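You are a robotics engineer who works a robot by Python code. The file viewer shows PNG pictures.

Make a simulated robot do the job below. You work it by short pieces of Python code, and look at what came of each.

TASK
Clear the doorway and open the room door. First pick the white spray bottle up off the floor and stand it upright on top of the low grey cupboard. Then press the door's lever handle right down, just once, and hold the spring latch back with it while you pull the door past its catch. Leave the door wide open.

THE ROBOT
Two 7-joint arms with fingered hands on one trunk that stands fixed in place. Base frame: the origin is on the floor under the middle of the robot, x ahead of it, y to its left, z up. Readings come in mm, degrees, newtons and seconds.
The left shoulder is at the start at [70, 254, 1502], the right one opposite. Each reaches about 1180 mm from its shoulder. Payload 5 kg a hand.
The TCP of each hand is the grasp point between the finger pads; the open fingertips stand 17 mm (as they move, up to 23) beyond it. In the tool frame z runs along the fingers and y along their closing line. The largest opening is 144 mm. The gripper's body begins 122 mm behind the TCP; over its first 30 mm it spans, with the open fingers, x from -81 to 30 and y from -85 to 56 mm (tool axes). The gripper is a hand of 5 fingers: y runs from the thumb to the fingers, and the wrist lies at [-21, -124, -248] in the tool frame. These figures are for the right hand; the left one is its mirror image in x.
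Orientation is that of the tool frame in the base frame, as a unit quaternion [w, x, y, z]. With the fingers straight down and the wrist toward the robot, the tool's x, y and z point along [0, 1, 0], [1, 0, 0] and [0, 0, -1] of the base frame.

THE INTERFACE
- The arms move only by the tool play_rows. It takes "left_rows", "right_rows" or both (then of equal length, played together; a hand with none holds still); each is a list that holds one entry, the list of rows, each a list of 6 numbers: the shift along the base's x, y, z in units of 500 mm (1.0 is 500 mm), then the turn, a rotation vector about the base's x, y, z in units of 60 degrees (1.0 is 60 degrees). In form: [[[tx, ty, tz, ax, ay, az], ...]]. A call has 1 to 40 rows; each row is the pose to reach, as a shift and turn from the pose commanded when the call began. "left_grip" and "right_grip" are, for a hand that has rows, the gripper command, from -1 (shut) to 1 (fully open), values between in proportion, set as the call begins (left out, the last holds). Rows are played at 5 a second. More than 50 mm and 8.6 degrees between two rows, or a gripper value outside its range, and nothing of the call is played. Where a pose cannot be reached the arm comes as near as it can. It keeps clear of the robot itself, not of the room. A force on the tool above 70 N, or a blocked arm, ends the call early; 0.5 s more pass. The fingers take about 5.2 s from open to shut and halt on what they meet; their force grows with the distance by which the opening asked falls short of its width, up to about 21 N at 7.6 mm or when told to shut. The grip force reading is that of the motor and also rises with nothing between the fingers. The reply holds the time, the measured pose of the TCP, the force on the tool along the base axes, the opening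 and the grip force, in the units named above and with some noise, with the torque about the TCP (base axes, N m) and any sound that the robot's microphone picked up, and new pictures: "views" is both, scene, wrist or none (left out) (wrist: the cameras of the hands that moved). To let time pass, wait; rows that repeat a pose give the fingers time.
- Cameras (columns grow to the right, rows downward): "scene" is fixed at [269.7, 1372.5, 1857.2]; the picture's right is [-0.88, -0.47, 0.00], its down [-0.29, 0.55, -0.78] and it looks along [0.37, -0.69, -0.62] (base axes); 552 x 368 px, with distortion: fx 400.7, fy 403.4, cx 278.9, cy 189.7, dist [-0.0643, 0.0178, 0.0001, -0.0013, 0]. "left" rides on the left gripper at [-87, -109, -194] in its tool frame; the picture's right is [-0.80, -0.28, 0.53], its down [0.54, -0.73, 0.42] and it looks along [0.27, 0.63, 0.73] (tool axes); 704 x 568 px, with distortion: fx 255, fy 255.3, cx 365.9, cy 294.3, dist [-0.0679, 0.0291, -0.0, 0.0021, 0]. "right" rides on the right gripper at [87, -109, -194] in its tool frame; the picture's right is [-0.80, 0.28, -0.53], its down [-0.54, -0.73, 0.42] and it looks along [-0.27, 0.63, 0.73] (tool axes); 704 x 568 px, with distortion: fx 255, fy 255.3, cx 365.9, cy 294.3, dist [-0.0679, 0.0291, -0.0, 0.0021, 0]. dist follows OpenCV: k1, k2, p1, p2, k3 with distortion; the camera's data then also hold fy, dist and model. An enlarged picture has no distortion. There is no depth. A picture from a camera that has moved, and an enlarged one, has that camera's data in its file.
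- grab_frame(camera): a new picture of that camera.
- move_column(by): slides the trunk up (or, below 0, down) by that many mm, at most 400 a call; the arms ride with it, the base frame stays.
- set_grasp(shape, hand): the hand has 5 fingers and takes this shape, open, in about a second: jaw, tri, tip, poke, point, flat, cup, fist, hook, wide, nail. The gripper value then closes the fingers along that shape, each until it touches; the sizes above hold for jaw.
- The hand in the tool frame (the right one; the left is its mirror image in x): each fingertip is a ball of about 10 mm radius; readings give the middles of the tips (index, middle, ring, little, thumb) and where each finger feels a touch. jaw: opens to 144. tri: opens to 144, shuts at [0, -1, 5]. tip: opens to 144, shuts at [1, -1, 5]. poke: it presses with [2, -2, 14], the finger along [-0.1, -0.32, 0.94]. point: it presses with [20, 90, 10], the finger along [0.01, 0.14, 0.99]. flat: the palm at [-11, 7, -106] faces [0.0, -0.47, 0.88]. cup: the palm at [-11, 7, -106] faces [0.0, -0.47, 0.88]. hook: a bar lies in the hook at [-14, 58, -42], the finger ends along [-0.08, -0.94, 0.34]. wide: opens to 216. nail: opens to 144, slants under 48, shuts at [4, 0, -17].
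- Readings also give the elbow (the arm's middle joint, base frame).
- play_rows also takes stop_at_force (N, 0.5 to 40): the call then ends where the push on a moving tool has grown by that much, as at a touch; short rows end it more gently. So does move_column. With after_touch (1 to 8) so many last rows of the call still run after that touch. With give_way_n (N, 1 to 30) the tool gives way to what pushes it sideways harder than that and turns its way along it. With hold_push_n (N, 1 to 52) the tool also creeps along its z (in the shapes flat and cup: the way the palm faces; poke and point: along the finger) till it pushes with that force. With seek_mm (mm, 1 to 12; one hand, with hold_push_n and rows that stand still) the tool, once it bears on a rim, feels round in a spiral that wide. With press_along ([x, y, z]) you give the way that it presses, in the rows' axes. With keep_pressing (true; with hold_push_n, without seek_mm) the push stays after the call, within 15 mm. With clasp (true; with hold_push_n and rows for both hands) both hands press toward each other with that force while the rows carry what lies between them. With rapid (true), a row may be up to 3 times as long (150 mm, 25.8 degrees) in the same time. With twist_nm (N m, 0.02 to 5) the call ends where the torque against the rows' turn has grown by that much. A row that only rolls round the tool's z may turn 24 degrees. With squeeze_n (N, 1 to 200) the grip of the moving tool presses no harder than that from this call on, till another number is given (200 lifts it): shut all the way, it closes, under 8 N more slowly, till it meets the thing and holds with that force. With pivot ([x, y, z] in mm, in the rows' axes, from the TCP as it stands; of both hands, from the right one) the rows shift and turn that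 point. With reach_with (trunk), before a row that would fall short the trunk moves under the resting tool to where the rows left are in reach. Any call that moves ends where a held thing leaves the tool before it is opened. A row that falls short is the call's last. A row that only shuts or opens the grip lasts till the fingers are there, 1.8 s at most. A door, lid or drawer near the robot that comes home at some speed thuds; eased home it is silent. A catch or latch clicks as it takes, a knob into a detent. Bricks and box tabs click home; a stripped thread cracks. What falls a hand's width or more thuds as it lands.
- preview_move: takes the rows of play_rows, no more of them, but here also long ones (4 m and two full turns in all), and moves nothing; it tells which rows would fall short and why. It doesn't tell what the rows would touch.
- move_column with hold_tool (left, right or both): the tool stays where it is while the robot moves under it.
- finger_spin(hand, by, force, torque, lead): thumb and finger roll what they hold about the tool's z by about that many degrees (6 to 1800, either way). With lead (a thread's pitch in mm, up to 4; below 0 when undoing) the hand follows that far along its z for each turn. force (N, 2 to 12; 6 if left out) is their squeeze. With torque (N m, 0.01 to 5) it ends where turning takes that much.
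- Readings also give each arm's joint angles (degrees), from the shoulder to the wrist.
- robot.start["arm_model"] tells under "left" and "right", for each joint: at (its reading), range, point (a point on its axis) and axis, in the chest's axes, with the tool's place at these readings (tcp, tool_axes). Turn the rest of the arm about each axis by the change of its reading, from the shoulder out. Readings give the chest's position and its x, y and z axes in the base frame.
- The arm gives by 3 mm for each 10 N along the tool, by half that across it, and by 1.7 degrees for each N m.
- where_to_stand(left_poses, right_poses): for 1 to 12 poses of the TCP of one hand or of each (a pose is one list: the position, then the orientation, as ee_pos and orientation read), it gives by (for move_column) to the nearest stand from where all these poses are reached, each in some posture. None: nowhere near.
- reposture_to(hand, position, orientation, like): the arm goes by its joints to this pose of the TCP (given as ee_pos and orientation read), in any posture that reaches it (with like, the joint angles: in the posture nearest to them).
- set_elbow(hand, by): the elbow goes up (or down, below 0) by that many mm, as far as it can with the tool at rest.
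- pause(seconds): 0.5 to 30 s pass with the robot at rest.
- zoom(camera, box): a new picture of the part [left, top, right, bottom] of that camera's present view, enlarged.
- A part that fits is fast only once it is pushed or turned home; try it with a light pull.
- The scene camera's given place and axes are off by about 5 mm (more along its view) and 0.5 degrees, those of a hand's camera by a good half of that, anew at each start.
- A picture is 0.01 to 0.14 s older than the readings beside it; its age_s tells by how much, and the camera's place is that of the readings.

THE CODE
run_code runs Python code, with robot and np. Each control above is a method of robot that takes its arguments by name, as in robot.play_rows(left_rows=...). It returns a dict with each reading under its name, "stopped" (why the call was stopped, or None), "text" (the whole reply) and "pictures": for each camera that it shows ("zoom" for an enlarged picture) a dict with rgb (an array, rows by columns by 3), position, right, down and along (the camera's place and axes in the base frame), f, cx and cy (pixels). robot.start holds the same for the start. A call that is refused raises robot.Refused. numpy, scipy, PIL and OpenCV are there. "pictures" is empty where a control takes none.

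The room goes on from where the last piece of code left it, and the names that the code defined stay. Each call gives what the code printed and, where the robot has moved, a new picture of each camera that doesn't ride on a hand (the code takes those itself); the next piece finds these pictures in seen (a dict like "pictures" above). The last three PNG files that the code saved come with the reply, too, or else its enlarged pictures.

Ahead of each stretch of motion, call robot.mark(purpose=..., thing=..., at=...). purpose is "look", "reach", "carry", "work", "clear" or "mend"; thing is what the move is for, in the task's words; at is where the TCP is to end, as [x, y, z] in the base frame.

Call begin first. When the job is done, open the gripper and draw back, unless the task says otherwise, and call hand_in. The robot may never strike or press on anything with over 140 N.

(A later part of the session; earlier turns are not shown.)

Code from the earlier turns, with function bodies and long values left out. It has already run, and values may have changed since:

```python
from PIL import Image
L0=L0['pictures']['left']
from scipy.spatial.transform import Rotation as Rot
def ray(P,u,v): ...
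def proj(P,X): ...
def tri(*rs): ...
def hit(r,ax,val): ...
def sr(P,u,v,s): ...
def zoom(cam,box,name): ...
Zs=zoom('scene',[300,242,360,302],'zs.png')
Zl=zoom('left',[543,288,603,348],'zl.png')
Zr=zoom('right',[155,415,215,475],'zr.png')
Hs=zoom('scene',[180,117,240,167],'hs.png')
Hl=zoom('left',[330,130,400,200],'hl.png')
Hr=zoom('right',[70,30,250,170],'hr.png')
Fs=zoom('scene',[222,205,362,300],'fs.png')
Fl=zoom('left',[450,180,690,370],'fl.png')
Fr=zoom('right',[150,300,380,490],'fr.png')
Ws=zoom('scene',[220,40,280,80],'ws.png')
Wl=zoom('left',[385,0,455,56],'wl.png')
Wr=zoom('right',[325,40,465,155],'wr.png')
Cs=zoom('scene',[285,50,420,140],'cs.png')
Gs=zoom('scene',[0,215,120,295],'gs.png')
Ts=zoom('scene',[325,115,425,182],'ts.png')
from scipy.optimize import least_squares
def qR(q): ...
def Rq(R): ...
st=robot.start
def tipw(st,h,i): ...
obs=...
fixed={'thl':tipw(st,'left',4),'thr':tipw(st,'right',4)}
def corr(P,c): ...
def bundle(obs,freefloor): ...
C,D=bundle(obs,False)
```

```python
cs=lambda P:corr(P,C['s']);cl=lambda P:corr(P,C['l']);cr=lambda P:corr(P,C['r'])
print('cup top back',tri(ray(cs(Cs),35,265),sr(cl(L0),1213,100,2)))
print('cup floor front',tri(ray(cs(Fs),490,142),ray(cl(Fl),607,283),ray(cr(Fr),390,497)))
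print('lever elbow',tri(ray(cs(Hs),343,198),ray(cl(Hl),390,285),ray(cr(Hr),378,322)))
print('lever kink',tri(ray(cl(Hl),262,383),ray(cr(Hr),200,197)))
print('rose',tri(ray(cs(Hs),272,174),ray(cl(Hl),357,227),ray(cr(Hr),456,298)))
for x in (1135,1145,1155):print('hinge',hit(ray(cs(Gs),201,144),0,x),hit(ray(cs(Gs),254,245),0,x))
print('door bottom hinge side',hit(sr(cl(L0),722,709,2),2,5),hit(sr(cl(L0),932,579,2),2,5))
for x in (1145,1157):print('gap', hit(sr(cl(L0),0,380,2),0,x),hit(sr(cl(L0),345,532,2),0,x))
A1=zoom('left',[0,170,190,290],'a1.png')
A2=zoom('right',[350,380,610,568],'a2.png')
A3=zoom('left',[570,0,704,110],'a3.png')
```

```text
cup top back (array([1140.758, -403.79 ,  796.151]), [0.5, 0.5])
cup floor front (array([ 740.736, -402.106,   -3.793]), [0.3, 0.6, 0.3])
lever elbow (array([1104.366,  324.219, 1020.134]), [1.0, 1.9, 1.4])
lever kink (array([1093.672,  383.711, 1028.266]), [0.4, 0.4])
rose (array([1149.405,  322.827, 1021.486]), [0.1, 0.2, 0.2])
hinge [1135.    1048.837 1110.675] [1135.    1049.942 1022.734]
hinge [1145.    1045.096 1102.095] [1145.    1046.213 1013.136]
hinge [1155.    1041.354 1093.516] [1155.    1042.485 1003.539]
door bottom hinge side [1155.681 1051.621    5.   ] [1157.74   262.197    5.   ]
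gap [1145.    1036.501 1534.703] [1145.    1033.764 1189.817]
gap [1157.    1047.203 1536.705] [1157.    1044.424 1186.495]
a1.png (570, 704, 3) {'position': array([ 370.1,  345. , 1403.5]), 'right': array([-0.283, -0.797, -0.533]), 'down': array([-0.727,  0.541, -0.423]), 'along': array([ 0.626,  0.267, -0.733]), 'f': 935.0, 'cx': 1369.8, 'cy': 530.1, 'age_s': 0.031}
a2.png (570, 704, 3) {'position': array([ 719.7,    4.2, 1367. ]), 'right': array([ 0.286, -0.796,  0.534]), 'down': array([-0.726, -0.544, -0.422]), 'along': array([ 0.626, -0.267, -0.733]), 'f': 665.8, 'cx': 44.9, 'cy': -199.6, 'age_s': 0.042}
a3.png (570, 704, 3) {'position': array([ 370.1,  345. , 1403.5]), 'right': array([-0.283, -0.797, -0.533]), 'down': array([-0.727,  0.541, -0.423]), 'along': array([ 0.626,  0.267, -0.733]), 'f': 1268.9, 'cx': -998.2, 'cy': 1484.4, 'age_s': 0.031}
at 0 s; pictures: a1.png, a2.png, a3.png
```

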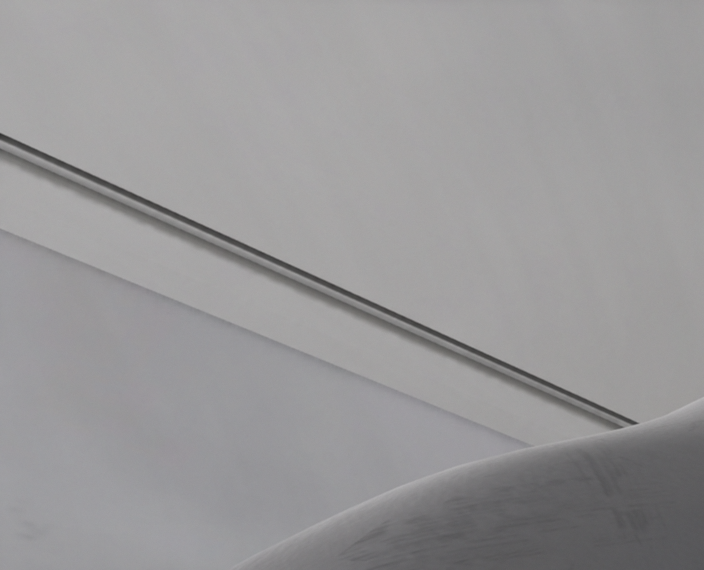

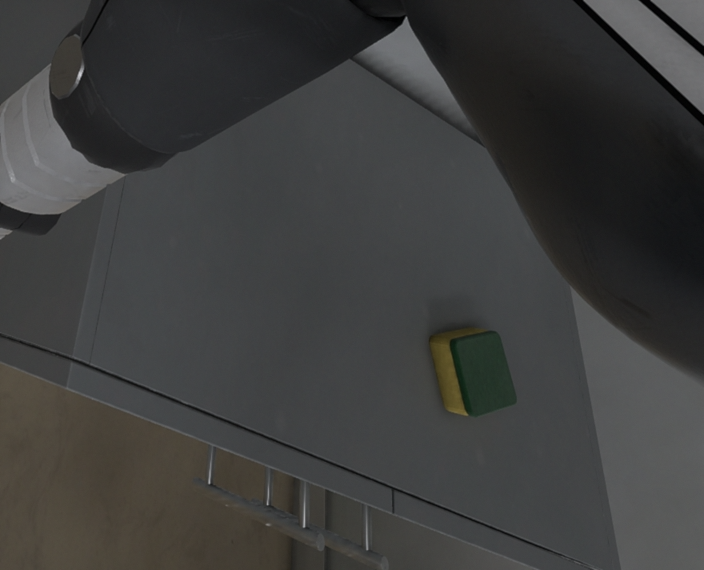

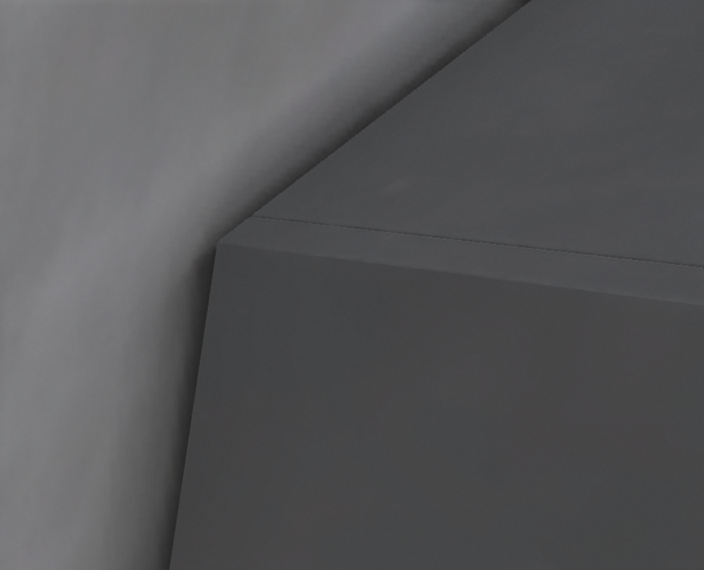

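```python
print('cup top back',tri(ray(cs(Cs),35,265),ray(cl(A3),217,242)))
print('split',tri(ray(cs(Cs),409,212),ray(cr(A2),393,488)))
for n,r in [('fl',ray(cr(A2),73,358)),('fl door',ray(cr(A2),67,388)),('far front',ray(cs(Cs),490,117)),('far back',ray(cs(Cs),251,69))]:print(n,hit(r,2,800))
print('sponge',tri(ray(cs(Cs),355,142),ray(cr(A2),484,373)))
print('bottle cap',tri(ray(cs(Zs),293,132),ray(cl(Zl),375,232),ray(cr(Zr),353,303)))
print('nozzle',tri(ray(cs(Zs),238,116),ray(cl(Zl),203,183),ray(cr(Zr),291,150)))
print('trigger tip',tri(ray(cs(Zs),252,160),ray(cl(Zl),248,245)))
print('head rear low',tri(ray(cs(Zs),337,115),ray(cl(Zl),507,238),ray(cr(Zr),354,428)))
for z in (250,):
  print([hit(ray(cr(Zr),*p),2,z) for p in [(268,209),(345,168),(430,385),(354,428)]])
print([hit(ray(cr(Zr),*p),2,220) for p in [(296,325),(409,280)]])
print([hit(ray(cr(Zr),*p),2,130) for p in [(257,330),(447,255),(300,172),(400,420)]])
print([hit(ray(cs(Zs),*p),2,0) for p in [(222,300),(250,317),(292,307),(325,285)]])
AM=st['arm_model']
def fk(h,q,chest=None,axes=None):
    m=AM[h];R=np.eye(3);t=np.zeros(3);pts=[]
    for i in range(7):
        p=np.array(m['point'][i]);a=np.array(m['axis'][i]);a=a/np.linalg.norm(a)
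        pts.append(R@p+t)
        Ri=Rot.from_rotvec(a*np.radians(q[i]-m['at'][i])).as_matrix()
        t=t+R@(p-Ri@p);R=R@Ri
    tcp=R@np.array(m['tcp'])+t;T=R@np.array(m['tool_axes']).T
    c=np.array(st['chest position'] if chest is None else chest);A=np.array(st['chest axes'] if axes is None else axes).T
    return A@tcp+c,A@T,np.array(pts)@A.T+c
for h in('left','right'):print(fk(h,st[h+'_joint angles']))
print(fk('right',[0,0,0,2,0,0,0]))
```

```text
cup top back (array([1140.078, -402.276,  797.401]), [0.2, 0.2])
split (array([ 738.854, -803.945,  794.506]), [1.6, 1.6])
fl [ 739.613 -400.52   800.   ]
fl door [ 720.821 -400.68   800.   ]
far front [  719.149 -1184.862   800.   ]
far back [ 1127.818 -1192.526   800.   ]
sponge (array([ 858.03 , -900.579,  838.549]), [2.0, 2.0])
bottle cap (array([693.868, -12.363, 208.287]), [0.7, 1.2, 0.6])
nozzle (array([728.364,  34.988, 258.329]), [0.6, 0.6, 0.2])
trigger tip (array([715.388,  24.118, 198.006]), [0.6, 0.6])
head rear low (array([663.697, -37.467, 223.319]), [1.2, 1.7, 1.0])
[array([710.968,  29.814, 250.   ]), array([729.265,  16.348, 250.   ]), array([682.052, -49.47 , 250.   ]), array([664.478, -35.645, 250.   ])]
[array([683.53 ,  -0.364, 220.   ]), array([706.284, -24.442, 220.   ])]
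[array([675.147,  10.03 , 130.   ]), array([716.404, -33.746, 130.   ]), array([723.761,  30.62 , 130.   ]), array([665.002, -52.961, 130.   ])]
[array([728.608,  26.995,   0.   ]), array([698.761,  32.164,   0.   ]), array([669.504,   3.899,   0.   ]), array([652.259, -33.198,   0.   ])]
(array([ 473.437,  429.132, 1213.993]), array([[ 0.001,  1.   ,  0.002],
       [ 1.   , -0.002, -0.   ],
       [-0.   ,  0.002, -1.   ]]), array([[  70.037,  172.627, 1502.128],
       [  70.005,  254.627, 1502.188],
       [  48.851,  365.562, 1418.681],
       [  32.914,  634.298, 1228.646],
       [ 150.425,  591.891, 1297.579],
       [ 348.655,  450.63 , 1462.01 ],
       [ 381.863,  450.609, 1418.163]]))
(array([ 824.078,  -83.474, 1177.887]), array([[-0.002,  1.   ,  0.004],
       [ 1.   ,  0.002,  0.   ],
       [ 0.   ,  0.004, -1.   ]]), array([[  70.172, -170.774, 1502.111],
       [  70.204, -252.774, 1502.151],
       [ 168.222, -289.541, 1408.513],
       [ 420.395, -355.378, 1206.98 ],
       [ 527.952, -279.871, 1262.399],
       [ 698.751, -105.179, 1425.56 ],
       [ 732.001, -105.017, 1381.745]]))
(array([  44.817, -231.342,  326.537]), array([[-0.   ,  0.819, -0.574],
       [ 1.   ,  0.   , -0.   ],
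       [ 0.   , -0.574, -0.819]]), array([[  70.172, -170.774, 1502.111],
       [  70.232, -252.774, 1502.139],
       [  70.244, -252.754, 1361.684],
       [ 105.428, -252.76 , 1034.111],
       [  75.077, -252.698,  894.755],
       [  85.391, -252.733,  601.148],
       [  87.304, -252.627,  546.178]]))
at 0 s; pictures: none, as the robot has not moved
```

```python
RD=Rot.from_matrix(np.array([[0,1,0],[1,0,0],[0,0,-1.]]).T)
Rz=lambda a:Rot.from_euler('z',a,degrees=True);Ry=lambda a:Rot.from_euler('y',a,degrees=True);Rx=lambda a:Rot.from_euler('x',a,degrees=True)
Rg=Rz(-36)*RD
pose=lambda p,R:[float(v) for v in list(p)+Rq(R)]
print(robot.where_to_stand(right_poses=[pose([696,-9,245],Rg)])['text'])
print(robot.where_to_stand(right_poses=[pose([860,-540,1042],Rg),pose([860,-540,1130],Rg)])['text'])
def ik(h,p,R,dz=0,q0=None,w=0.02):
    q0=np.array(st[h+'_joint angles'] if q0 is None else q0,float);rg=np.array(AM[h]['range'])
    ch=np.array(st['chest position'])+[0,0,dz]
    def f(q):
        t,T,pts=fk(h,q,ch)
        return np.r_[t-p,np.degrees((Rot.from_matrix(T)*R.inv()).as_rotvec())*3,w*(q-q0)]
    s=least_squares(f,np.clip(q0,rg[:,0]+.1,rg[:,1]-.1),bounds=(rg[:,0],rg[:,1]))
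    return s.x,np.linalg.norm(s.fun[:6]),fk(h,s.x,ch)[2]
q=None
for p,dz,R in [([830,-82,774],-400,RD),([720,-30,500],-400,Rz(-25)*RD),([696,-9,245],-400,Rg),([696,-60,500],-400,Rg),([740,-180,720],-400,Rg),([740,-180,1120],0,Rg),([860,-540,1100],0,Rg),([860,-540,1042],0,Rg),([860,-540,1100],-100,Rg)]:
    q,e,pts=ik('right',np.array(p),R,dz,q);print(p,dz,q.round(0),round(e,1),pts[3].round(0))
print('left wall',hit(sr(cl(L0),597,880,2),2,0),hit(sr(cl(L0),628,1130,2),2,0))
# door plan
HG=np.array([1147,1047,0.]);PV=np.array([1098,323,1021.])
def handle_pose(th,lev,pitch,r=72,bar=np.array([14,58,-42.]),off=np.zeros(3)):
    R=Rx(-lev)*Ry(-pitch)*RD
    b=PV+Rx(-lev).apply(np.array([0,r,3.])+off)
    p=b-R.apply(bar)
    return HG+Rz(-th).apply(p-HG),Rz(-th)*R
for dz in (0,-100,-200):
  for pitch in (15,30):
    q=None;print('dz',dz,'pitch',pitch)
    for th,lev in [(0,0),(0,45),(8,45),(15,0),(30,0),(40,0),(50,0),(55,0)]:
        p,R=handle_pose(th,lev,pitch)
        q,e,pts=ik('left',p,R,dz,q);print(th,lev,q.round(0),round(e,1),pts[3].round(0),pts[5].round(0))
```

```text
by: -500.0
by: -100.0
[830, -82, 774] -400 [ 47.  15. -36.  96.  18. -94.  36.] 0.0 [ 423. -352.  808.]
[720, -30, 500] -400 [ 26.   9. -47.  90. -10. -89.  69.] 0.0 [ 295. -302.  693.]
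[696, -9, 245] -400 [ 25.  -3. -51.  48. -22. -65.  95.] 0.0 [ 287. -202.  689.]
[696, -60, 500] -400 [ 24.  10. -46.  93. -13. -96.  77.] 0.0 [ 281. -309.  686.]
[740, -180, 720] -400 [  35.   18.  -34.  108.   -0. -112.   63.] 0.0 [ 353. -380.  750.]
[740, -180, 1120] 0 [  35.   18.  -34.  108.   -0. -112.   63.] 0.0 [ 353. -380. 1150.]
[860, -540, 1100] 0 [ 38.  37. -18.  81.  17. -83.  42.] 0.0 [ 334. -524. 1224.]
[860, -540, 1042] 0 [ 36.  36. -18.  78.  16. -77.  43.] 0.0 [ 323. -516. 1207.]
[860, -540, 1100] -100 [ 45.  38. -17.  84.  19. -92.  40.] 0.0 [ 359. -532. 1160.]
left wall [ 843.477 1706.352    0.   ] [ 221.455 1703.042    0.   ]
dz 0 pitch 15
0 0 [ 50.  13. -10.  37.  23. -35.  -8.] 0.0 [ 441.  357. 1234.] [ 868.  402. 1176.]
0 45 [ 58.  12.  20.   9.  65. -36. -44.] 21.1 [ 472.  364. 1285.] [ 843.  464. 1086.]
8 45 [ 59.  18.  22.   2.  67. -54. -54.] 9.1 [ 462.  414. 1300.] [ 805.  543. 1069.]
15 0 [ 65.  22.  10.   2.  51. -62. -69.] 86.6 [ 476.  437. 1352.] [ 832.  598. 1165.]
30 0 [ 58.  34.  20.   2.  57. -87. -92.] 101.9 [ 412.  524. 1326.] [ 710.  759. 1116.]
40 0 [  53.   41.   24.    2.   57.  -98. -104.] 89.4 [ 365.  572. 1322.] [ 620.  850. 1108.]
50 0 [  50.   48.   26.    2.   56. -103. -114.] 60.3 [ 320.  613. 1330.] [ 535.  928. 1125.]
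55 0 [  48.   51.   27.    2.   55. -104. -120.] 40.1 [ 301.  629. 1339.] [ 497.  961. 1141.]
dz 0 pitch 30
0 0 [ 45.  14. -12.  38.  32. -16. -14.] 0.0 [ 415.  363. 1203.] [ 837.  402. 1112.]
0 45 [ 55.   9.  30.   9.  82. -28. -68.] 12.8 [ 463.  345. 1261.] [ 825.  429. 1039.]
8 45 [ 54.  16.  30.   2.  82. -50. -71.] 21.0 [ 448.  404. 1268.] [ 778.  517. 1010.]
15 0 [  57.   24.   25.    2.   73.  -62. -100.] 84.8 [ 441.  457. 1298.] [ 766.  623. 1064.]
30 0 [  50.   34.   29.    2.   73.  -88. -108.] 90.0 [ 381.  529. 1283.] [ 650.  762. 1036.]
40 0 [  46.   41.   31.    2.   71.  -99. -113.] 73.3 [ 339.  573. 1287.] [ 570.  846. 1042.]
50 0 [  43.   47.   31.    2.   69. -105. -120.] 40.9 [ 300.  611. 1302.] [ 494.  923. 1071.]
55 0 [  42.   51.   31.    2.   68. -106. -123.] 19.3 [ 282.  628. 1313.] [ 459.  956. 1092.]
dz -100 pitch 15
0 0 [ 50.  16. -11.  51.  21. -48.  -2.] 0.0 [ 437.  378. 1137.] [ 869.  402. 1176.]
0 45 [ 56.  12.  15.  25.  57. -47. -26.] 0.0 [ 466.  363. 1174.] [ 869.  489. 1075.]
8 45 [ 40.  14.  15.  51.  59. -63. -19.] 0.0 [ 388.  379. 1080.] [ 794.  533. 1075.]
15 0 [ 28.  22.   5.  83.  38. -65. -23.] 0.0 [ 306.  430. 1036.] [ 711.  496. 1176.]
30 0 [ 14.  30.  19.  92.  61. -76. -42.] 0.0 [ 199.  500. 1023.] [ 584.  628. 1176.]
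40 0 [  8.  36.  28.  89.  74. -86. -57.] 0.0 [ 155.  541. 1040.] [ 519.  732. 1176.]
50 0 [  7.  43.  33.  76.  83. -97. -74.] 0.0 [ 141.  587. 1078.] [ 474.  846. 1176.]
55 0 [   9.   48.   33.   67.   86. -102.  -83.] 0.0 [ 146.  613. 1109.] [ 459.  905. 1176.]
dz -100 pitch 30
0 0 [ 43.  16.  -9.  54.  22. -30.  -4.] 0.0 [ 405.  376. 1096.] [ 837.  402. 1112.]
0 45 [ 46.   9.  14.  38.  65. -33. -28.] 0.0 [ 425.  333. 1105.] [ 837.  443. 1029.]
8 45 [ 32.  12.  13.  60.  66. -46. -21.] 0.0 [ 343.  360. 1035.] [ 756.  492. 1029.]
15 0 [ 22.  22.   6.  83.  49. -47. -32.] 0.0 [ 265.  430. 1013.] [ 681.  505. 1112.]
30 0 [  9.  29.  21.  90.  76. -63. -54.] 0.0 [ 163.  494. 1009.] [ 556.  644. 1112.]
40 0 [  4.  35.  29.  84.  90. -77. -67.] 0.0 [ 129.  535. 1030.] [ 495.  752. 1112.]
50 0 [  5.  43.  33.  69.  98. -92. -81.] 0.0 [ 129.  585. 1074.] [ 454.  870. 1112.]
55 0 [   9.   48.   32.   57.  100. -100.  -90.] 0.0 [ 146.  614. 1109.] [ 441.  931. 1112.]
dz -200 pitch 15
0 0 [ 53.  18. -12.  58.  21. -57.   0.] 0.0 [ 450.  392. 1063.] [ 869.  402. 1176.]
0 45 [ 53.  13.   9.  43.  52. -55.  -8.] 0.0 [ 453.  368. 1055.] [ 869.  489. 1075.]
8 45 [ 41.  17.  11.  62.  58. -68.  -7.] 0.0 [391. 396. 990.] [ 794.  533. 1075.]
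15 0 [ 33.  27.   0.  88.  40. -72. -15.] 0.0 [328. 470. 975.] [ 711.  496. 1176.]
30 0 [ 19.  36.  17.  97.  63. -82. -34.] 0.0 [221. 535. 957.] [ 584.  628. 1176.]
40 0 [ 12.  40.  28.  94.  77. -91. -49.] 0.0 [175. 569. 970.] [ 519.  732. 1176.]
50 0 [  11.   46.   35.   82.   86. -102.  -65.] 0.0 [ 155.  608. 1005.] [ 474.  846. 1176.]
55 0 [  12.   51.   35.   72.   88. -107.  -74.] 0.0 [ 155.  631. 1034.] [ 459.  905. 1176.]
dz -200 pitch 30
0 0 [ 46.  18. -10.  63.  20. -40.   0.] 0.0 [ 415.  392. 1014.] [ 837.  402. 1112.]
0 45 [ 44.  12.   6.  53.  53. -38.  -3.] 0.0 [414. 352. 998.] [ 837.  443. 1029.]
8 45 [ 33.  16.   8.  71.  61. -49.  -4.] 0.0 [343. 390. 945.] [ 756.  492. 1029.]
15 0 [ 26.  29.   1.  90.  47. -51. -18.] 0.0 [279. 483. 949.] [ 681.  505. 1112.]
30 0 [ 11.  36.  19.  97.  76. -65. -42.] 0.0 [172. 537. 941.] [ 556.  644. 1112.]
40 0 [  6.  40.  30.  91.  91. -79. -57.] 0.0 [135. 567. 958.] [ 495.  752. 1112.]
50 0 [  6.  46.  36.  77. 101. -94. -71.] 0.0 [129. 607. 998.] [ 454.  870. 1112.]
55 0 [   8.   51.   35.   66.  104. -102.  -79.] 0.0 [ 139.  631. 1030.] [ 441.  931. 1112.]
at 0 s; pictures: scene
```

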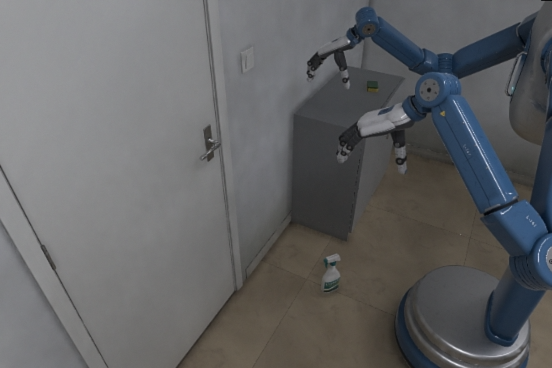

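```python
from scipy.interpolate import CubicSpline, PchipInterpolator
cur={h:(np.array(st[h+'_ee_pos']),qR(st[h+'_orientation'])) for h in('left','right')}
def row(p0,R0,p,R): return [float(v) for v in np.r_[(np.array(p)-p0)/500,np.degrees((R*R0.inv()).as_rotvec())/60]]
def ease(n,a=3,b=3):
    v=np.array([min(1,(i+.5)/a,(n-i-.5)/b) for i in range(n)]);return np.cumsum(v)/v.sum()
def path(p0,R0,wps,v=42,w=7,a=3,b=3):
    P=np.array([np.r_[p0,0,0,0]]+[np.r_[p,np.degrees((R*R0.inv()).as_rotvec())] for p,R in wps])
    d=np.diff(P,axis=0);L=np.r_[0,np.cumsum(np.maximum(np.linalg.norm(d[:,:3],axis=1)/v,np.linalg.norm(d[:,3:],axis=1)/w))]
    f=PchipInterpolator(L,P);u=np.linspace(0,L[-1],600);Q=f(u);d=np.diff(Q,axis=0)
    S=np.r_[0,np.cumsum(np.maximum(np.linalg.norm(d[:,:3],axis=1)/v,np.linalg.norm(d[:,3:],axis=1)/w))]
    n=2
    while np.diff(np.r_[0,ease(n,a,b)]).max()*S[-1]>1:n+=1
    Q=f(np.interp(ease(n,a,b)*S[-1],S,u))
    return [(x[:3],Rot.from_rotvec(np.radians(x[3:]))*R0) for x in Q]
def prev(h,poses):
    p0,R0=cur[h];r=robot.preview_move(**{h+'_rows':[[row(p0,R0,p,R) for p,R in poses]]});print(r['text']);return r
last=st
def show(r,h):
    print('t',r['time_s'],'stopped',r['stopped'])
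    for k in r:
        if k in('text','pictures','stopped','time_s','chest axes') or k.startswith('right' if h=='left' else 'left'):continue
        print(' ',k,r[k])
def upd(r):
    global last;last=r
    for h in('left','right'):
        if h+'_ee_pos' in r: cur[h]=(np.array(r[h+'_ee_pos']),qR(r[h+'_orientation']))
def play(h,poses,grip=None,base=None,**kw):
    p0,R0=cur[h] if base is None else base
    a={h+'_rows':[[row(p0,R0,p,R) for p,R in poses]]}
    if grip is not None:a[h+'_grip']=grip
    r=robot.play_rows(**a,**kw);upd(r);show(r,h);return r
up=lambda dz:np.array([0,0,dz])
prev('right',path(*cur['right'],[(np.array([696,-9,340])+up(400),Rg),(np.array([696,-9,245])+up(400),Rg)]))
prev('right',path(*cur['right'],[(np.array([696,-9,245])+up(400),Rg),(np.array([700,-20,400])+up(400),Rg),(np.array([830,-220,800])+up(400),Rz(-20)*RD)],v=48))
prev('right',path(*cur['right'],[(np.array([830,-220,800])+up(400),Rz(-20)*RD),(np.array([850,-300,1100])+up(150),Rz(-20)*RD),(np.array([880,-560,1090])+up(150),Rz(-20)*RD),(np.array([880,-560,1040])+up(150),Rz(-20)*RD)],v=48))
```

```text
every row is in reach
right fingertips at the last pose, as now bent (base frame): [[764.0, -51.0, 641.0], [750.0, -72.0, 640.0], [737.0, -91.0, 645.0], [722.0, -107.0, 671.0], [626.0, 38.0, 642.0]]
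every row is in reach
right fingertips at the last pose, as now bent (base frame): [[907.0, -241.0, 1196.0], [899.0, -265.0, 1195.0], [892.0, -287.0, 1200.0], [881.0, -307.0, 1226.0], [749.0, -193.0, 1197.0]]
every row is in reach
right fingertips at the last pose, as now bent (base frame): [[957.0, -581.0, 1186.0], [949.0, -605.0, 1185.0], [942.0, -627.0, 1190.0], [931.0, -647.0, 1216.0], [799.0, -533.0, 1187.0]]
at 0 s; pictures: scene
```

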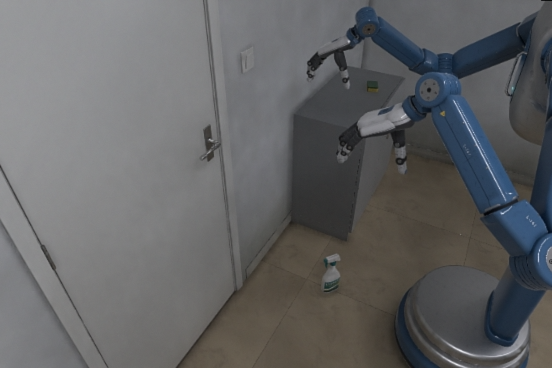

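```python
G=np.array([697,-7,245.])
robot.mark(purpose='reach',thing='white spray bottle',at=G.tolist())
r=robot.move_column(by=-400);upd(r);show(r,'right')
r=play('right',path(*cur['right'],[(G+[8,-4,170],Rz(-33)*RD),(G+up(70),Rg)],v=46),grip=-0.05,views='both')
R1=r['pictures']['right'];Image.fromarray(R1['rgb']).resize((1408,1136),Image.LANCZOS).save('r1.png')
uv=proj(cr(R1),G)[0];print(uv)
B1=zoom('right',[int(uv[0]-80),int(uv[1]-65),int(uv[0]+80),int(uv[1]+65)],'b1.png')
print(proj(cr(B1),[D['bf'],D['bb']]))
```

```text
t 5.3 stopped None
  right_ee_pos [828.2, -84.0, 773.5]
  right_orientation [0.0, 0.706, 0.708, -0.002]
  right_ft_force [0.4, -0.2, 0.1]
  right_ft_torque [0.03, 0.01, -0.01]
  right_opening 143.6
  right_finger_force 0.0
  right_shape jaw
  right_fingertips [[9.6, 80.8, 4.7], [-16.2, 80.9, 6.4], [-39.0, 82.9, 0.3], [-60.8, 79.6, -25.6], [0.4, -82.7, 3.3]]
  right_joint angles [46.5, 15.1, -36.0, 96.6, 17.7, -95.2, 36.5]
  right_elbow [425.3, -355.0, 806.2]
  trunk travel left (down, up) [-199.0, 741.0]
  chest position [4.3, 1.9, 1101.5]
t 9.4 stopped None
  right_ee_pos [696.4, -9.6, 314.9]
  right_orientation [0.002, 0.892, 0.453, 0.001]
  right_ft_force [0.3, -0.3, -0.5]
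  right_ft_torque [0.05, 0.01, 0.0]
  right_opening 68.8
  right_finger_force 0.1
  right_shape jaw
  right_fingertips [[8.5, 43.7, 5.9], [-15.3, 43.9, 5.3], [-39.0, 45.1, 0.2], [-60.3, 48.4, -16.8], [-0.3, -46.4, 4.3]]
  right_joint angles [22.3, 0.8, -49.0, 64.4, -20.6, -75.0, 88.2]
  right_elbow [268.3, -237.9, 675.9]
  right joints allow a turn about the tool's z of [30.0, -90.0]
  trunk travel left (down, up) [-199.0, 741.0]
  chest position [3.8, 2.7, 1100.9]
[327.087 367.672]
b1.png (570, 704, 3) {'position': array([658.9, 125.5, 508.9]), 'right': array([-0.24 , -0.811,  0.534]), 'down': array([-0.905, -0.011, -0.425]), 'along': array([ 0.351, -0.585, -0.731]), 'f': 1083.5, 'cx': 524.5, 'cy': -33.0, 'age_s': 0.033}
[[280.083 186.279]
 [494.004 315.729]]
at 9 s; pictures: scene, r1.png, b1.png
```

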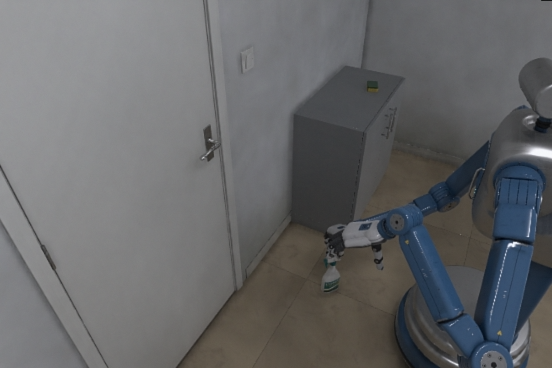

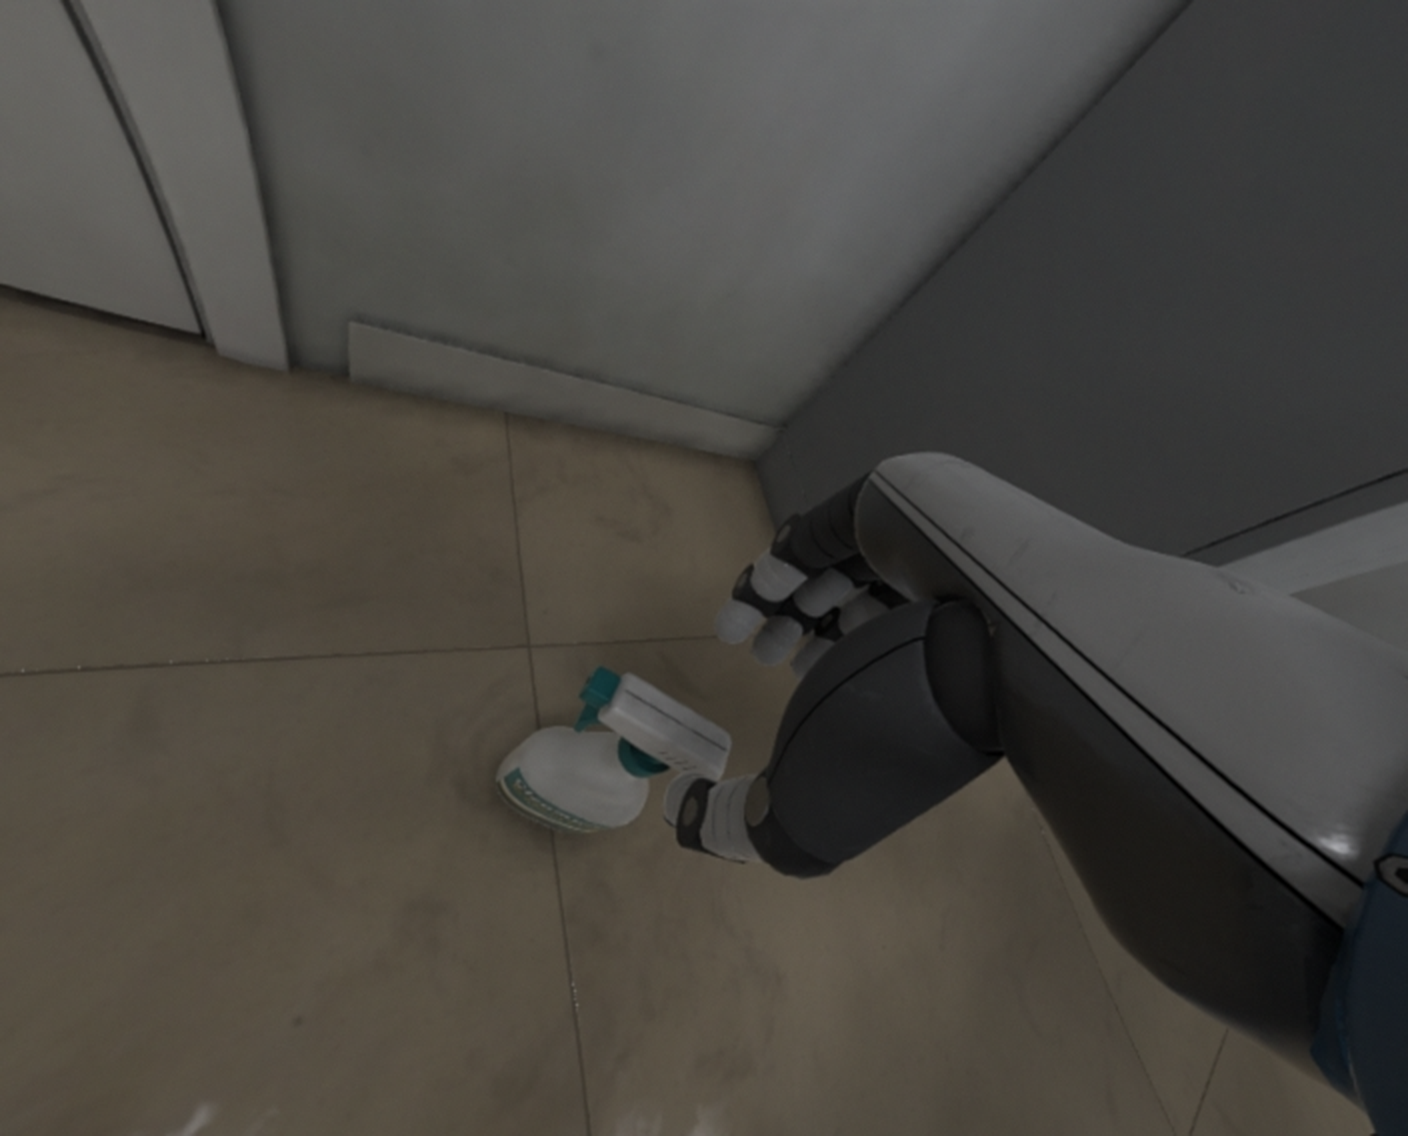

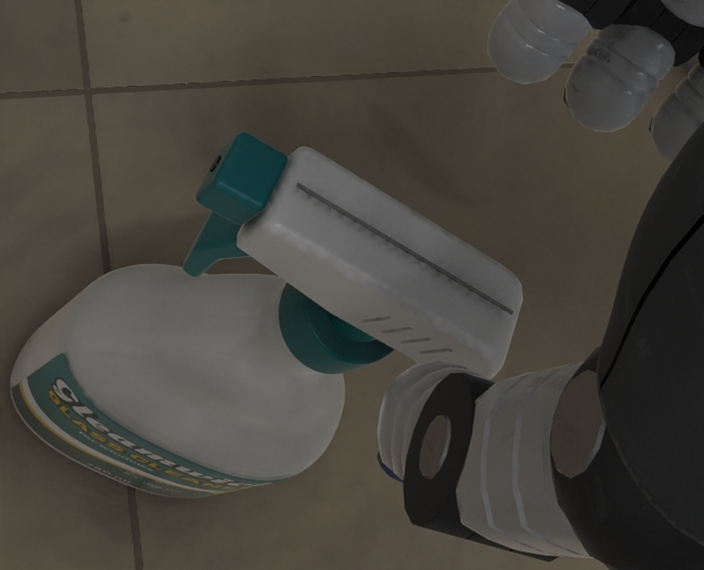

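```python
obs['bf'].append(('r',B1,297,185));obs['bb'].append(('r',B1,512,313));obs['F_cross'].append(('r',B1,87,91))
obs['F_wall'].append(('r',R1,253.2,206))
obs['noz']=[('s',Zs,238,116),('l',Zl,203,183),('r',Zr,291,150),('r',B1,215,163)]
C,D=bundle(obs,False)
print(tri(ray(cr(B1),297,185),ray(cr(Zr),311,196)),tri(ray(cr(B1),512,313),ray(cr(Zr),380,377)))
print(proj(cr(B1),[tipw(last,'right',i) for i in (0,1,4)]))
```

```text
cost 11.356060904200362 140 
 [[ 0.105  3.621  9.338 -0.474 -0.245 -0.18 ]
 [ 2.435 -0.403 -1.749 -0.061 -0.097  0.348]
 [-3.19  -1.934  1.103 -0.105  0.398 -0.075]] 0.06935260858311752
bf [716.992  19.322 270.64 ]
bb [678.518 -33.611 267.617]
F_cross [835.444  -8.932   0.334]
F_wall [1138.217   -9.519    0.247]
F_cup [ 836.562 -397.432    0.089]
F_frame [1142.555  250.424    0.04 ]
F_frame2 [1140.674  201.486   -0.085]
ptl [1151.284  341.493 1077.98 ]
ptr [1150.782  301.793 1078.31 ]
pbr [1150.693  301.676  930.96 ]
pbl [1150.526  342.23   931.07 ]
key [1149.442  321.851  964.617]
sw1 [1137.254   60.662 1242.057]
sw2 [1137.183   -1.308 1241.78 ]
sw3 [1135.402   50.848 1214.495]
tip [1100.255  437.963 1017.474]
thl [ 395.683  430.324 1207.594]
thr [ 747.368  -82.244 1170.68 ]
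noz [726.885  34.009 259.921]
(array([717.027,  19.342, 270.68 ]), [0.1, 0.1]) (array([678.551, -33.569, 267.961]), [0.0, 0.0])
[[528.419  39.809]
 [606.094  88.746]
 [437.038 423.078]]
at 9 s; pictures: none, as the robot has not moved
```

```python
G=np.array([696.5,-9.6,246.])
r=play('right',path(*cur['right'],[(G,Rg)],v=25,a=2,b=2),grip=-0.35)
r=play('right',[cur['right']],grip=-1,views='wrist')
R2=r['pictures']['right'];uv=proj(cr(R2),G)[0]
B2=zoom('right',[int(uv[0]-110),int(uv[1]-70),int(uv[0]+90),int(uv[1]+90)],'b2.png')
```

```text
t 10.9 stopped None
  right_ee_pos [698.3, -8.0, 247.3]
  right_orientation [-0.002, 0.891, 0.454, 0.001]
  right_ft_force [-0.4, -0.4, -0.9]
  right_ft_torque [-0.03, 0.04, 0.04]
  right_opening 47.3
  right_finger_force 0.1
  right_shape jaw
  right_fingertips [[9.2, 31.0, 5.3], [-15.1, 33.9, 5.0], [-38.4, 33.6, 0.5], [-60.7, 36.9, -16.7], [0.0, -31.0, 3.0]]
  right_joint angles [26.6, -1.3, -56.2, 49.5, -17.3, -66.5, 96.7]
  right_elbow [298.6, -214.1, 691.9]
  right joints allow a turn about the tool's z of [20.0, -80.0]
  trunk travel left (down, up) [-199.0, 741.0]
  chest position [3.9, 2.8, 1100.4]
t 13.0 stopped None
  right_ee_pos [697.5, -9.2, 247.3]
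  right_orientation [0.0, 0.891, 0.454, 0.0]
  right_ft_force [0.7, -0.5, -0.9]
  right_mean force [0.22, -0.27, 0.19]
  right_ft_torque [-0.04, 0.0, 0.08]
  right_opening 19.2
  right_finger_force 21.1
  right_shape jaw
  right_fingertips [[7.5, 18.8, 4.6], [-16.5, 17.9, 5.7], [-39.2, 17.3, 0.0], [-60.8, 16.1, -16.8], [0.0, -20.6, 4.2]]
  right_touch [[9.4, 12.2, 5.1], [-16.1, 10.6, 5.9], [-38.0, 9.9, -0.1], None, [-0.8, -12.4, 3.6]]
  right_joint angles [26.6, -1.3, -56.2, 49.4, -17.3, -66.4, 96.6]
  right_elbow [298.6, -214.1, 691.9]
  right joints allow a turn about the tool's z of [20.0, -80.0]
  trunk travel left (down, up) [-199.0, 741.0]
  chest position [4.0, 2.7, 1100.4]
b2.png (570, 704, 3) {'position': array([659.9, 125.8, 441.7]), 'right': array([-0.237, -0.811,  0.535]), 'down': array([-0.907, -0.011, -0.42 ]), 'along': array([ 0.347, -0.585, -0.733]), 'f': 872.5, 'cx': 399.5, 'cy': 52.7, 'age_s': 0.038}
at 13 s; pictures: scene, b2.png
```

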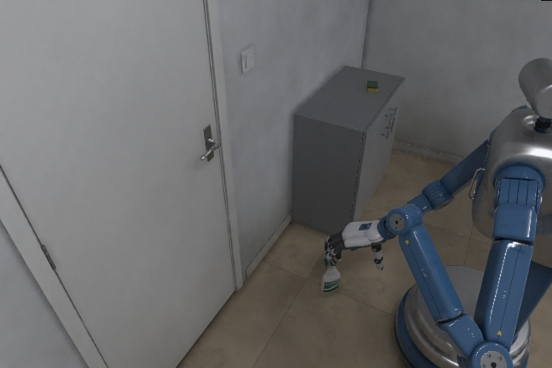

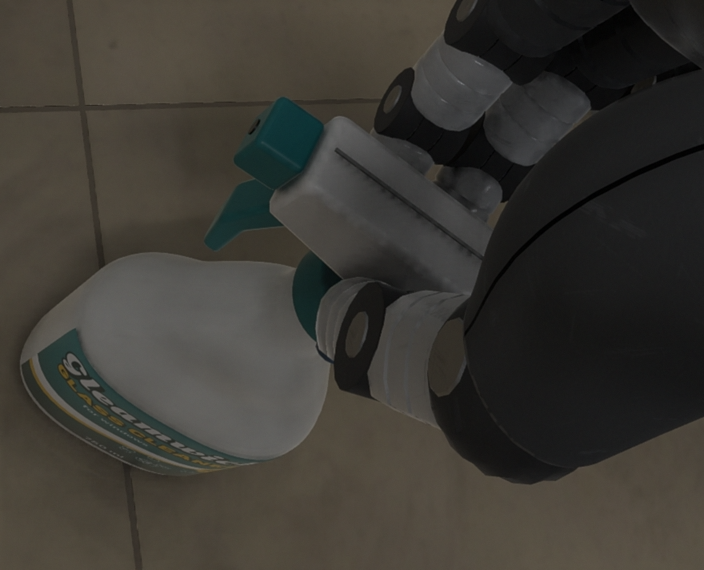

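```python
PL=np.array([880,-580,1044.]);Rp=Rz(-28)*RD
robot.mark(purpose='carry',thing='white spray bottle',at=PL.tolist())
ps=path(*cur['right'],[(G+[2,-2,70],Rg),(np.array([810,-150,700]),Rz(-30)*RD)],v=42,a=6,b=3)
prev('right',ps)
r=play('right',ps,views='wrist')
R3=r['pictures']['right']
B3=zoom('right',[int(uv[0]-110),int(uv[1]-70),int(uv[0]+90),int(uv[1]+90)],'b3.png')
```

```text
every row is in reach
right fingertips at the last pose, as now bent (base frame): [[830.0, -150.0, 695.0], [817.0, -171.0, 693.0], [805.0, -191.0, 699.0], [793.0, -209.0, 716.0], [791.0, -137.0, 696.0]]
t 16.9 stopped None
  right_ee_pos [810.2, -149.5, 698.5]
  right_orientation [-0.001, 0.866, 0.5, -0.002]
  right_ft_force [1.4, 0.2, -8.5]
  right_ft_torque [0.03, 0.0, -0.02]
  right_opening 18.3
  right_finger_force 20.7
  right_shape jaw
  right_fingertips [[9.6, 19.3, 5.0], [-16.5, 17.9, 5.7], [-38.6, 17.1, -0.1], [-60.8, 16.1, -16.8], [0.0, -20.6, 4.2]]
  right_touch [[9.0, 12.3, 4.8], [-15.2, 9.7, 6.1], [-39.1, 8.8, -0.2], None, [0.0, -12.9, 3.9]]
  right_joint angles [41.6, 17.5, -39.4, 96.4, 5.2, -102.7, 62.7]
  right_elbow [392.8, -372.8, 781.7]
  right joints allow a turn about the tool's z of [20.0, -230.0]
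  trunk travel left (down, up) [-199.0, 741.0]
  chest position [4.9, 2.6, 1100.3]
b3.png (570, 704, 3) {'position': array([759.4, -19.1, 892.7]), 'right': array([-0.151, -0.833,  0.532]), 'down': array([-0.902, -0.104, -0.419]), 'along': array([ 0.404, -0.544, -0.736]), 'f': 872.5, 'cx': 399.5, 'cy': 52.7, 'age_s': 0.044}
at 17 s; pictures: scene, b3.png
```

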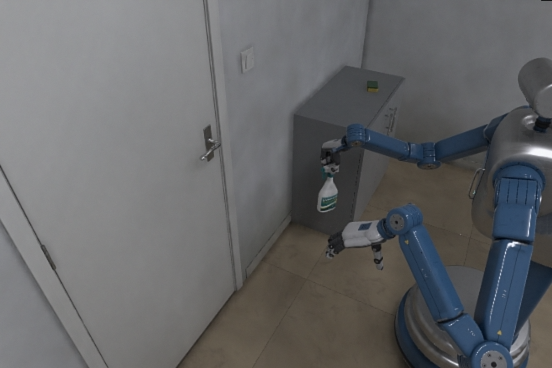

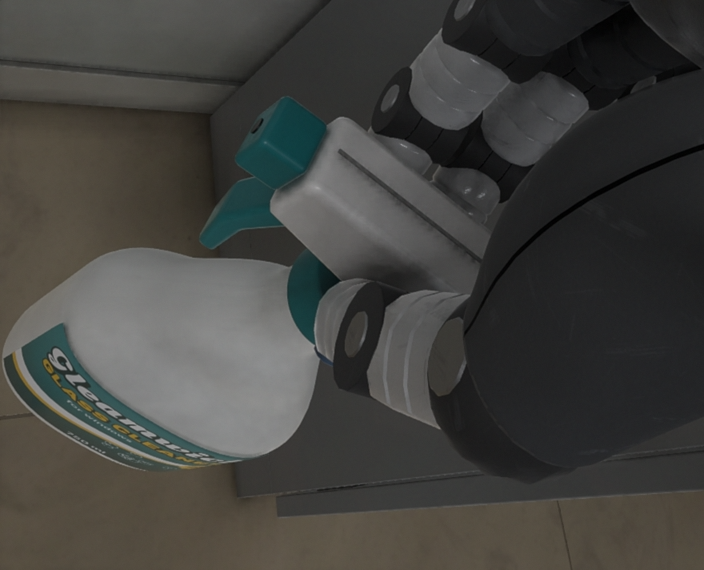

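```python
r=robot.move_column(by=240);upd(r);show(r,'right')
ps=path(*cur['right'],[(np.array([850,-270,1085]),Rz(-29)*RD),(np.array([870,-480,1095]),Rp),(PL+up(20),Rp)],v=38,a=5,b=6)
pv=prev('right',ps)
if 'every row is in reach' in pv['text']:
    r=play('right',ps,views='wrist')
    R4=r['pictures']['right']
    B4=zoom('right',[int(uv[0]-110),int(uv[1]-70),int(uv[0]+90),int(uv[1]+90)],'b4.png')
    S4=zoom('scene',[300,45,405,125],'s4.png')
```

```text
t 20.4 stopped None
  right_ee_pos [811.1, -147.3, 938.5]
  right_orientation [-0.002, 0.866, 0.5, -0.001]
  right_ft_force [-0.4, 0.4, -7.9]
  right_ft_torque [0.02, -0.09, 0.03]
  right_opening 18.2
  right_finger_force 20.7
  right_shape jaw
  right_fingertips [[9.6, 19.3, 5.0], [-14.8, 17.2, 6.0], [-39.6, 17.8, -1.6], [-60.8, 16.1, -16.8], [0.3, -21.4, 4.0]]
  right_touch [[9.0, 11.0, 5.1], [-14.5, 10.0, 5.8], [-38.2, 8.9, 0.0], None, [0.5, -13.1, 3.7]]
  right_joint angles [41.7, 17.8, -39.8, 96.6, 5.5, -102.6, 63.1]
  right_elbow [389.1, -373.8, 1021.4]
  trunk travel left (down, up) [-439.0, 501.0]
  chest position [6.6, 1.9, 1341.8]
every row is in reach
right fingertips at the last pose, as now bent (base frame): [[899.0, -583.0, 1060.0], [887.0, -603.0, 1059.0], [875.0, -624.0, 1065.0], [864.0, -643.0, 1081.0], [860.0, -572.0, 1060.0]]
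t 25.3 stopped None
  right_ee_pos [878.4, -580.8, 1065.2]
  right_orientation [0.002, 0.858, 0.513, 0.001]
  right_ft_force [-1.0, -0.1, -8.2]
  right_ft_torque [0.07, 0.02, -0.01]
  right_opening 17.7
  right_finger_force 21.0
  right_shape jaw
  right_fingertips [[7.7, 18.0, 4.9], [-15.2, 18.0, 5.3], [-38.7, 17.1, -0.2], [-60.8, 16.1, -16.8], [0.4, -22.1, 4.6]]
  right_touch [[7.7, 10.8, 4.5], [-15.5, 10.0, 5.3], [-39.2, 8.9, 0.3], None, [-0.9, -14.5, 3.8]]
  right_joint angles [49.0, 42.2, -18.5, 79.0, 27.8, -86.2, 30.5]
  right_elbow [360.5, -561.0, 1133.1]
  right joints allow a turn about the tool's z of [100.0, -90.0]
  trunk travel left (down, up) [-439.0, 501.0]
  chest position [6.6, -0.8, 1340.8]
b4.png (570, 704, 3) {'position': array([ 823.1, -452.6, 1258.2]), 'right': array([-0.127, -0.834,  0.537]), 'down': array([-0.895, -0.138, -0.425]), 'along': array([ 0.428, -0.534, -0.729]), 'f': 872.5, 'cx': 399.5, 'cy': 52.7, 'age_s': 0.033}
s4.png (372, 552, 3) {'position': array([ 269.7, 1372.5, 1857.2]), 'right': array([-0.882, -0.471,  0.   ]), 'down': array([-0.292,  0.547, -0.785]), 'along': array([ 0.37 , -0.692, -0.62 ]), 'f': 1828.3, 'cx': -64.6, 'cy': 665.8, 'age_s': 0.026}
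at 25 s; pictures: scene, b4.png, s4.png
```

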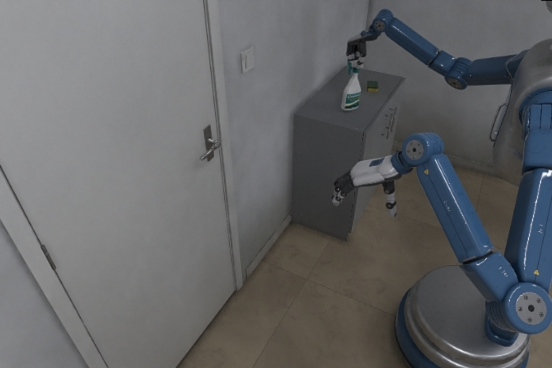

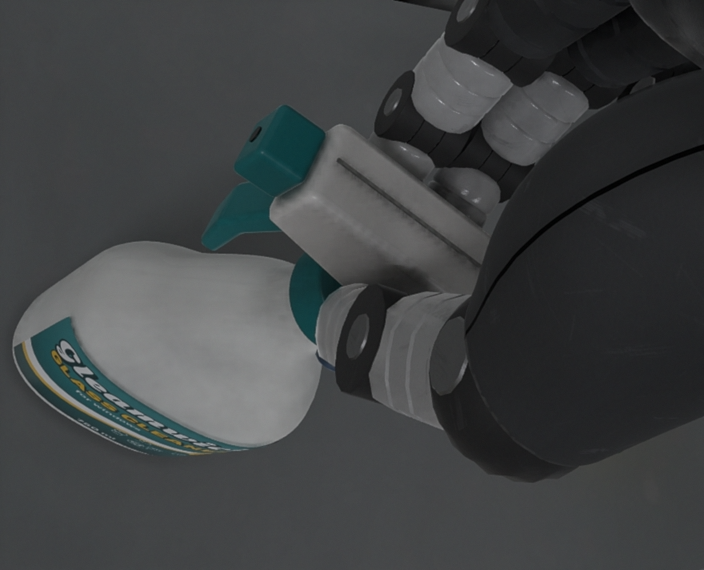

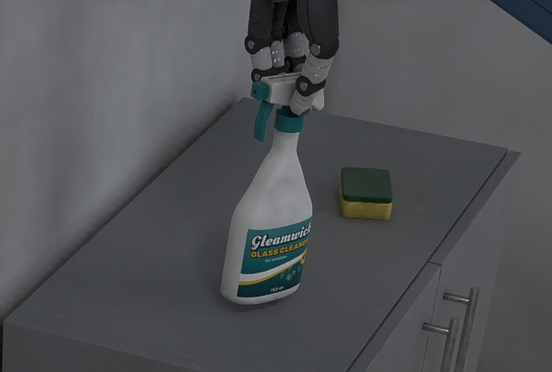

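```python
p0,R0_=cur['right']
ps=[(p0+up(-d),R0_*Rx(a)) for d,a in [(4,.7),(9,1.4),(13,2),(16,2),(18.5,2),(21,2),(23,2),(25,2),(27,2),(29,2),(31,2)]]
r=play('right',ps,stop_at_force=6,views='wrist')
B5=zoom('right',[int(uv[0]-110),int(uv[1]-70),int(uv[0]+90),int(uv[1]+90)],'b5.png')
S5=zoom('scene',[300,45,405,125],'s5.png')
```

```text
t 27.2 stopped stopped in row 7 (right hand): the force on the tool changed by as much as was asked; the commanded pose now lies on the row's line, as far along as the tool got
  right_ee_pos [877.6, -581.4, 1049.1]
  right_orientation [-0.013, 0.856, 0.516, -0.006]
  right_ft_force [0.6, 0.2, -6.2]
  right_ft_torque [0.03, 0.0, 0.0]
  right_opening 18.1
  right_finger_force 20.5
  right_shape jaw
  right_fingertips [[8.8, 17.3, 5.1], [-15.3, 17.4, 5.1], [-38.1, 15.7, -0.3], [-60.8, 16.1, -16.8], [0.4, -22.1, 4.6]]
  right_touch [[9.0, 10.9, 4.2], [-15.2, 10.4, 5.2], [-37.6, 8.2, -0.4], None, [0.0, -14.1, 4.3]]
  right_joint angles [48.9, 41.7, -18.5, 77.1, 28.6, -86.0, 29.4]
  right_elbow [362.1, -558.3, 1127.6]
  right joints allow a turn about the tool's z of [100.0, -90.0]
  trunk travel left (down, up) [-439.0, 501.0]
  chest position [6.4, -0.7, 1340.7]
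  stopped in row 7 (right hand) the force on the tool changed by as much as was asked; the commanded pose now lies on the row's line, as far along as the tool got
b5.png (570, 704, 3) {'position': array([ 826.3, -457.8, 1245.8]), 'right': array([-0.106, -0.845,  0.525]), 'down': array([-0.906, -0.135, -0.401]), 'along': array([ 0.41 , -0.518, -0.751]), 'f': 872.5, 'cx': 399.5, 'cy': 52.7, 'age_s': 0.035}
s5.png (372, 552, 3) {'position': array([ 269.7, 1372.5, 1857.2]), 'right': array([-0.882, -0.471,  0.   ]), 'down': array([-0.292,  0.547, -0.785]), 'along': array([ 0.37 , -0.692, -0.62 ]), 'f': 1828.3, 'cx': -64.6, 'cy': 665.8, 'age_s': 0.029}
at 27 s; pictures: scene, b5.png, s5.png
```

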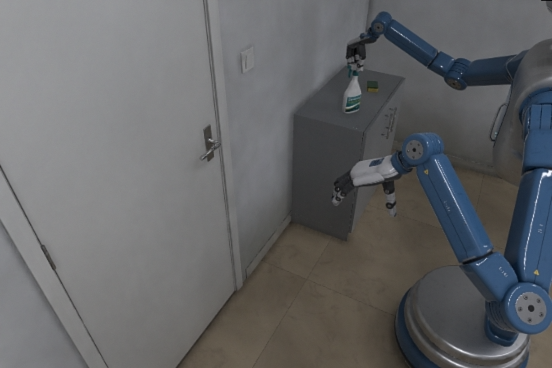

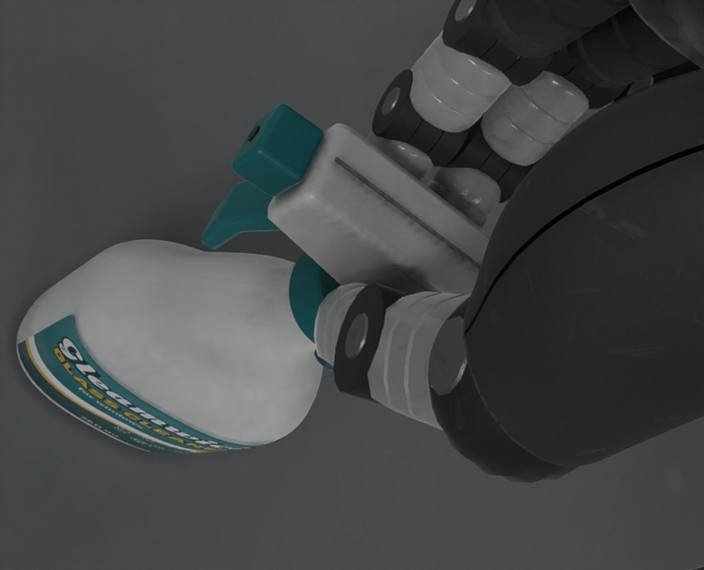

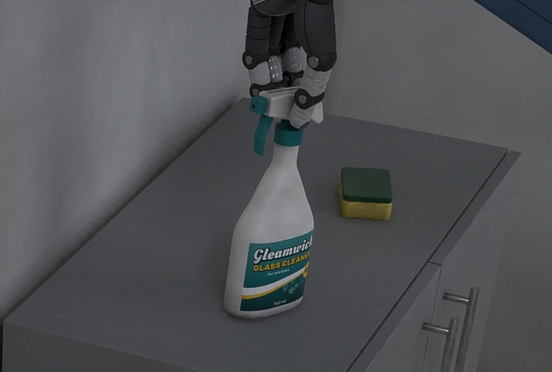

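```python
p0,R0_=cur['right']
r=play('right',[(p0+up(-1.2),R0_),(p0+up(-2.2),R0_)])
```

```text
t 27.9 stopped None
  right_ee_pos [878.0, -581.4, 1048.9]
  right_orientation [-0.013, 0.856, 0.517, -0.006]
  right_ft_force [0.4, 0.8, -2.5]
  right_ft_torque [0.01, -0.01, 0.02]
  right_opening 18.0
  right_finger_force 21.1
  right_shape jaw
  right_fingertips [[8.8, 17.3, 5.1], [-15.3, 17.4, 5.1], [-38.1, 15.7, -0.3], [-60.8, 16.1, -16.8], [0.4, -22.1, 4.6]]
  right_touch [[8.4, 11.0, 5.4], [-15.1, 10.2, 4.9], [-38.2, 8.8, 0.3], None, [-0.4, -14.5, 4.2]]
  right_joint angles [48.9, 41.6, -18.5, 76.9, 28.6, -85.8, 29.3]
  right_elbow [359.6, -557.8, 1132.0]
  right joints allow a turn about the tool's z of [100.0, -90.0]
  trunk travel left (down, up) [-439.0, 501.0]
  chest position [6.0, -0.5, 1339.9]
at 28 s; pictures: scene
```

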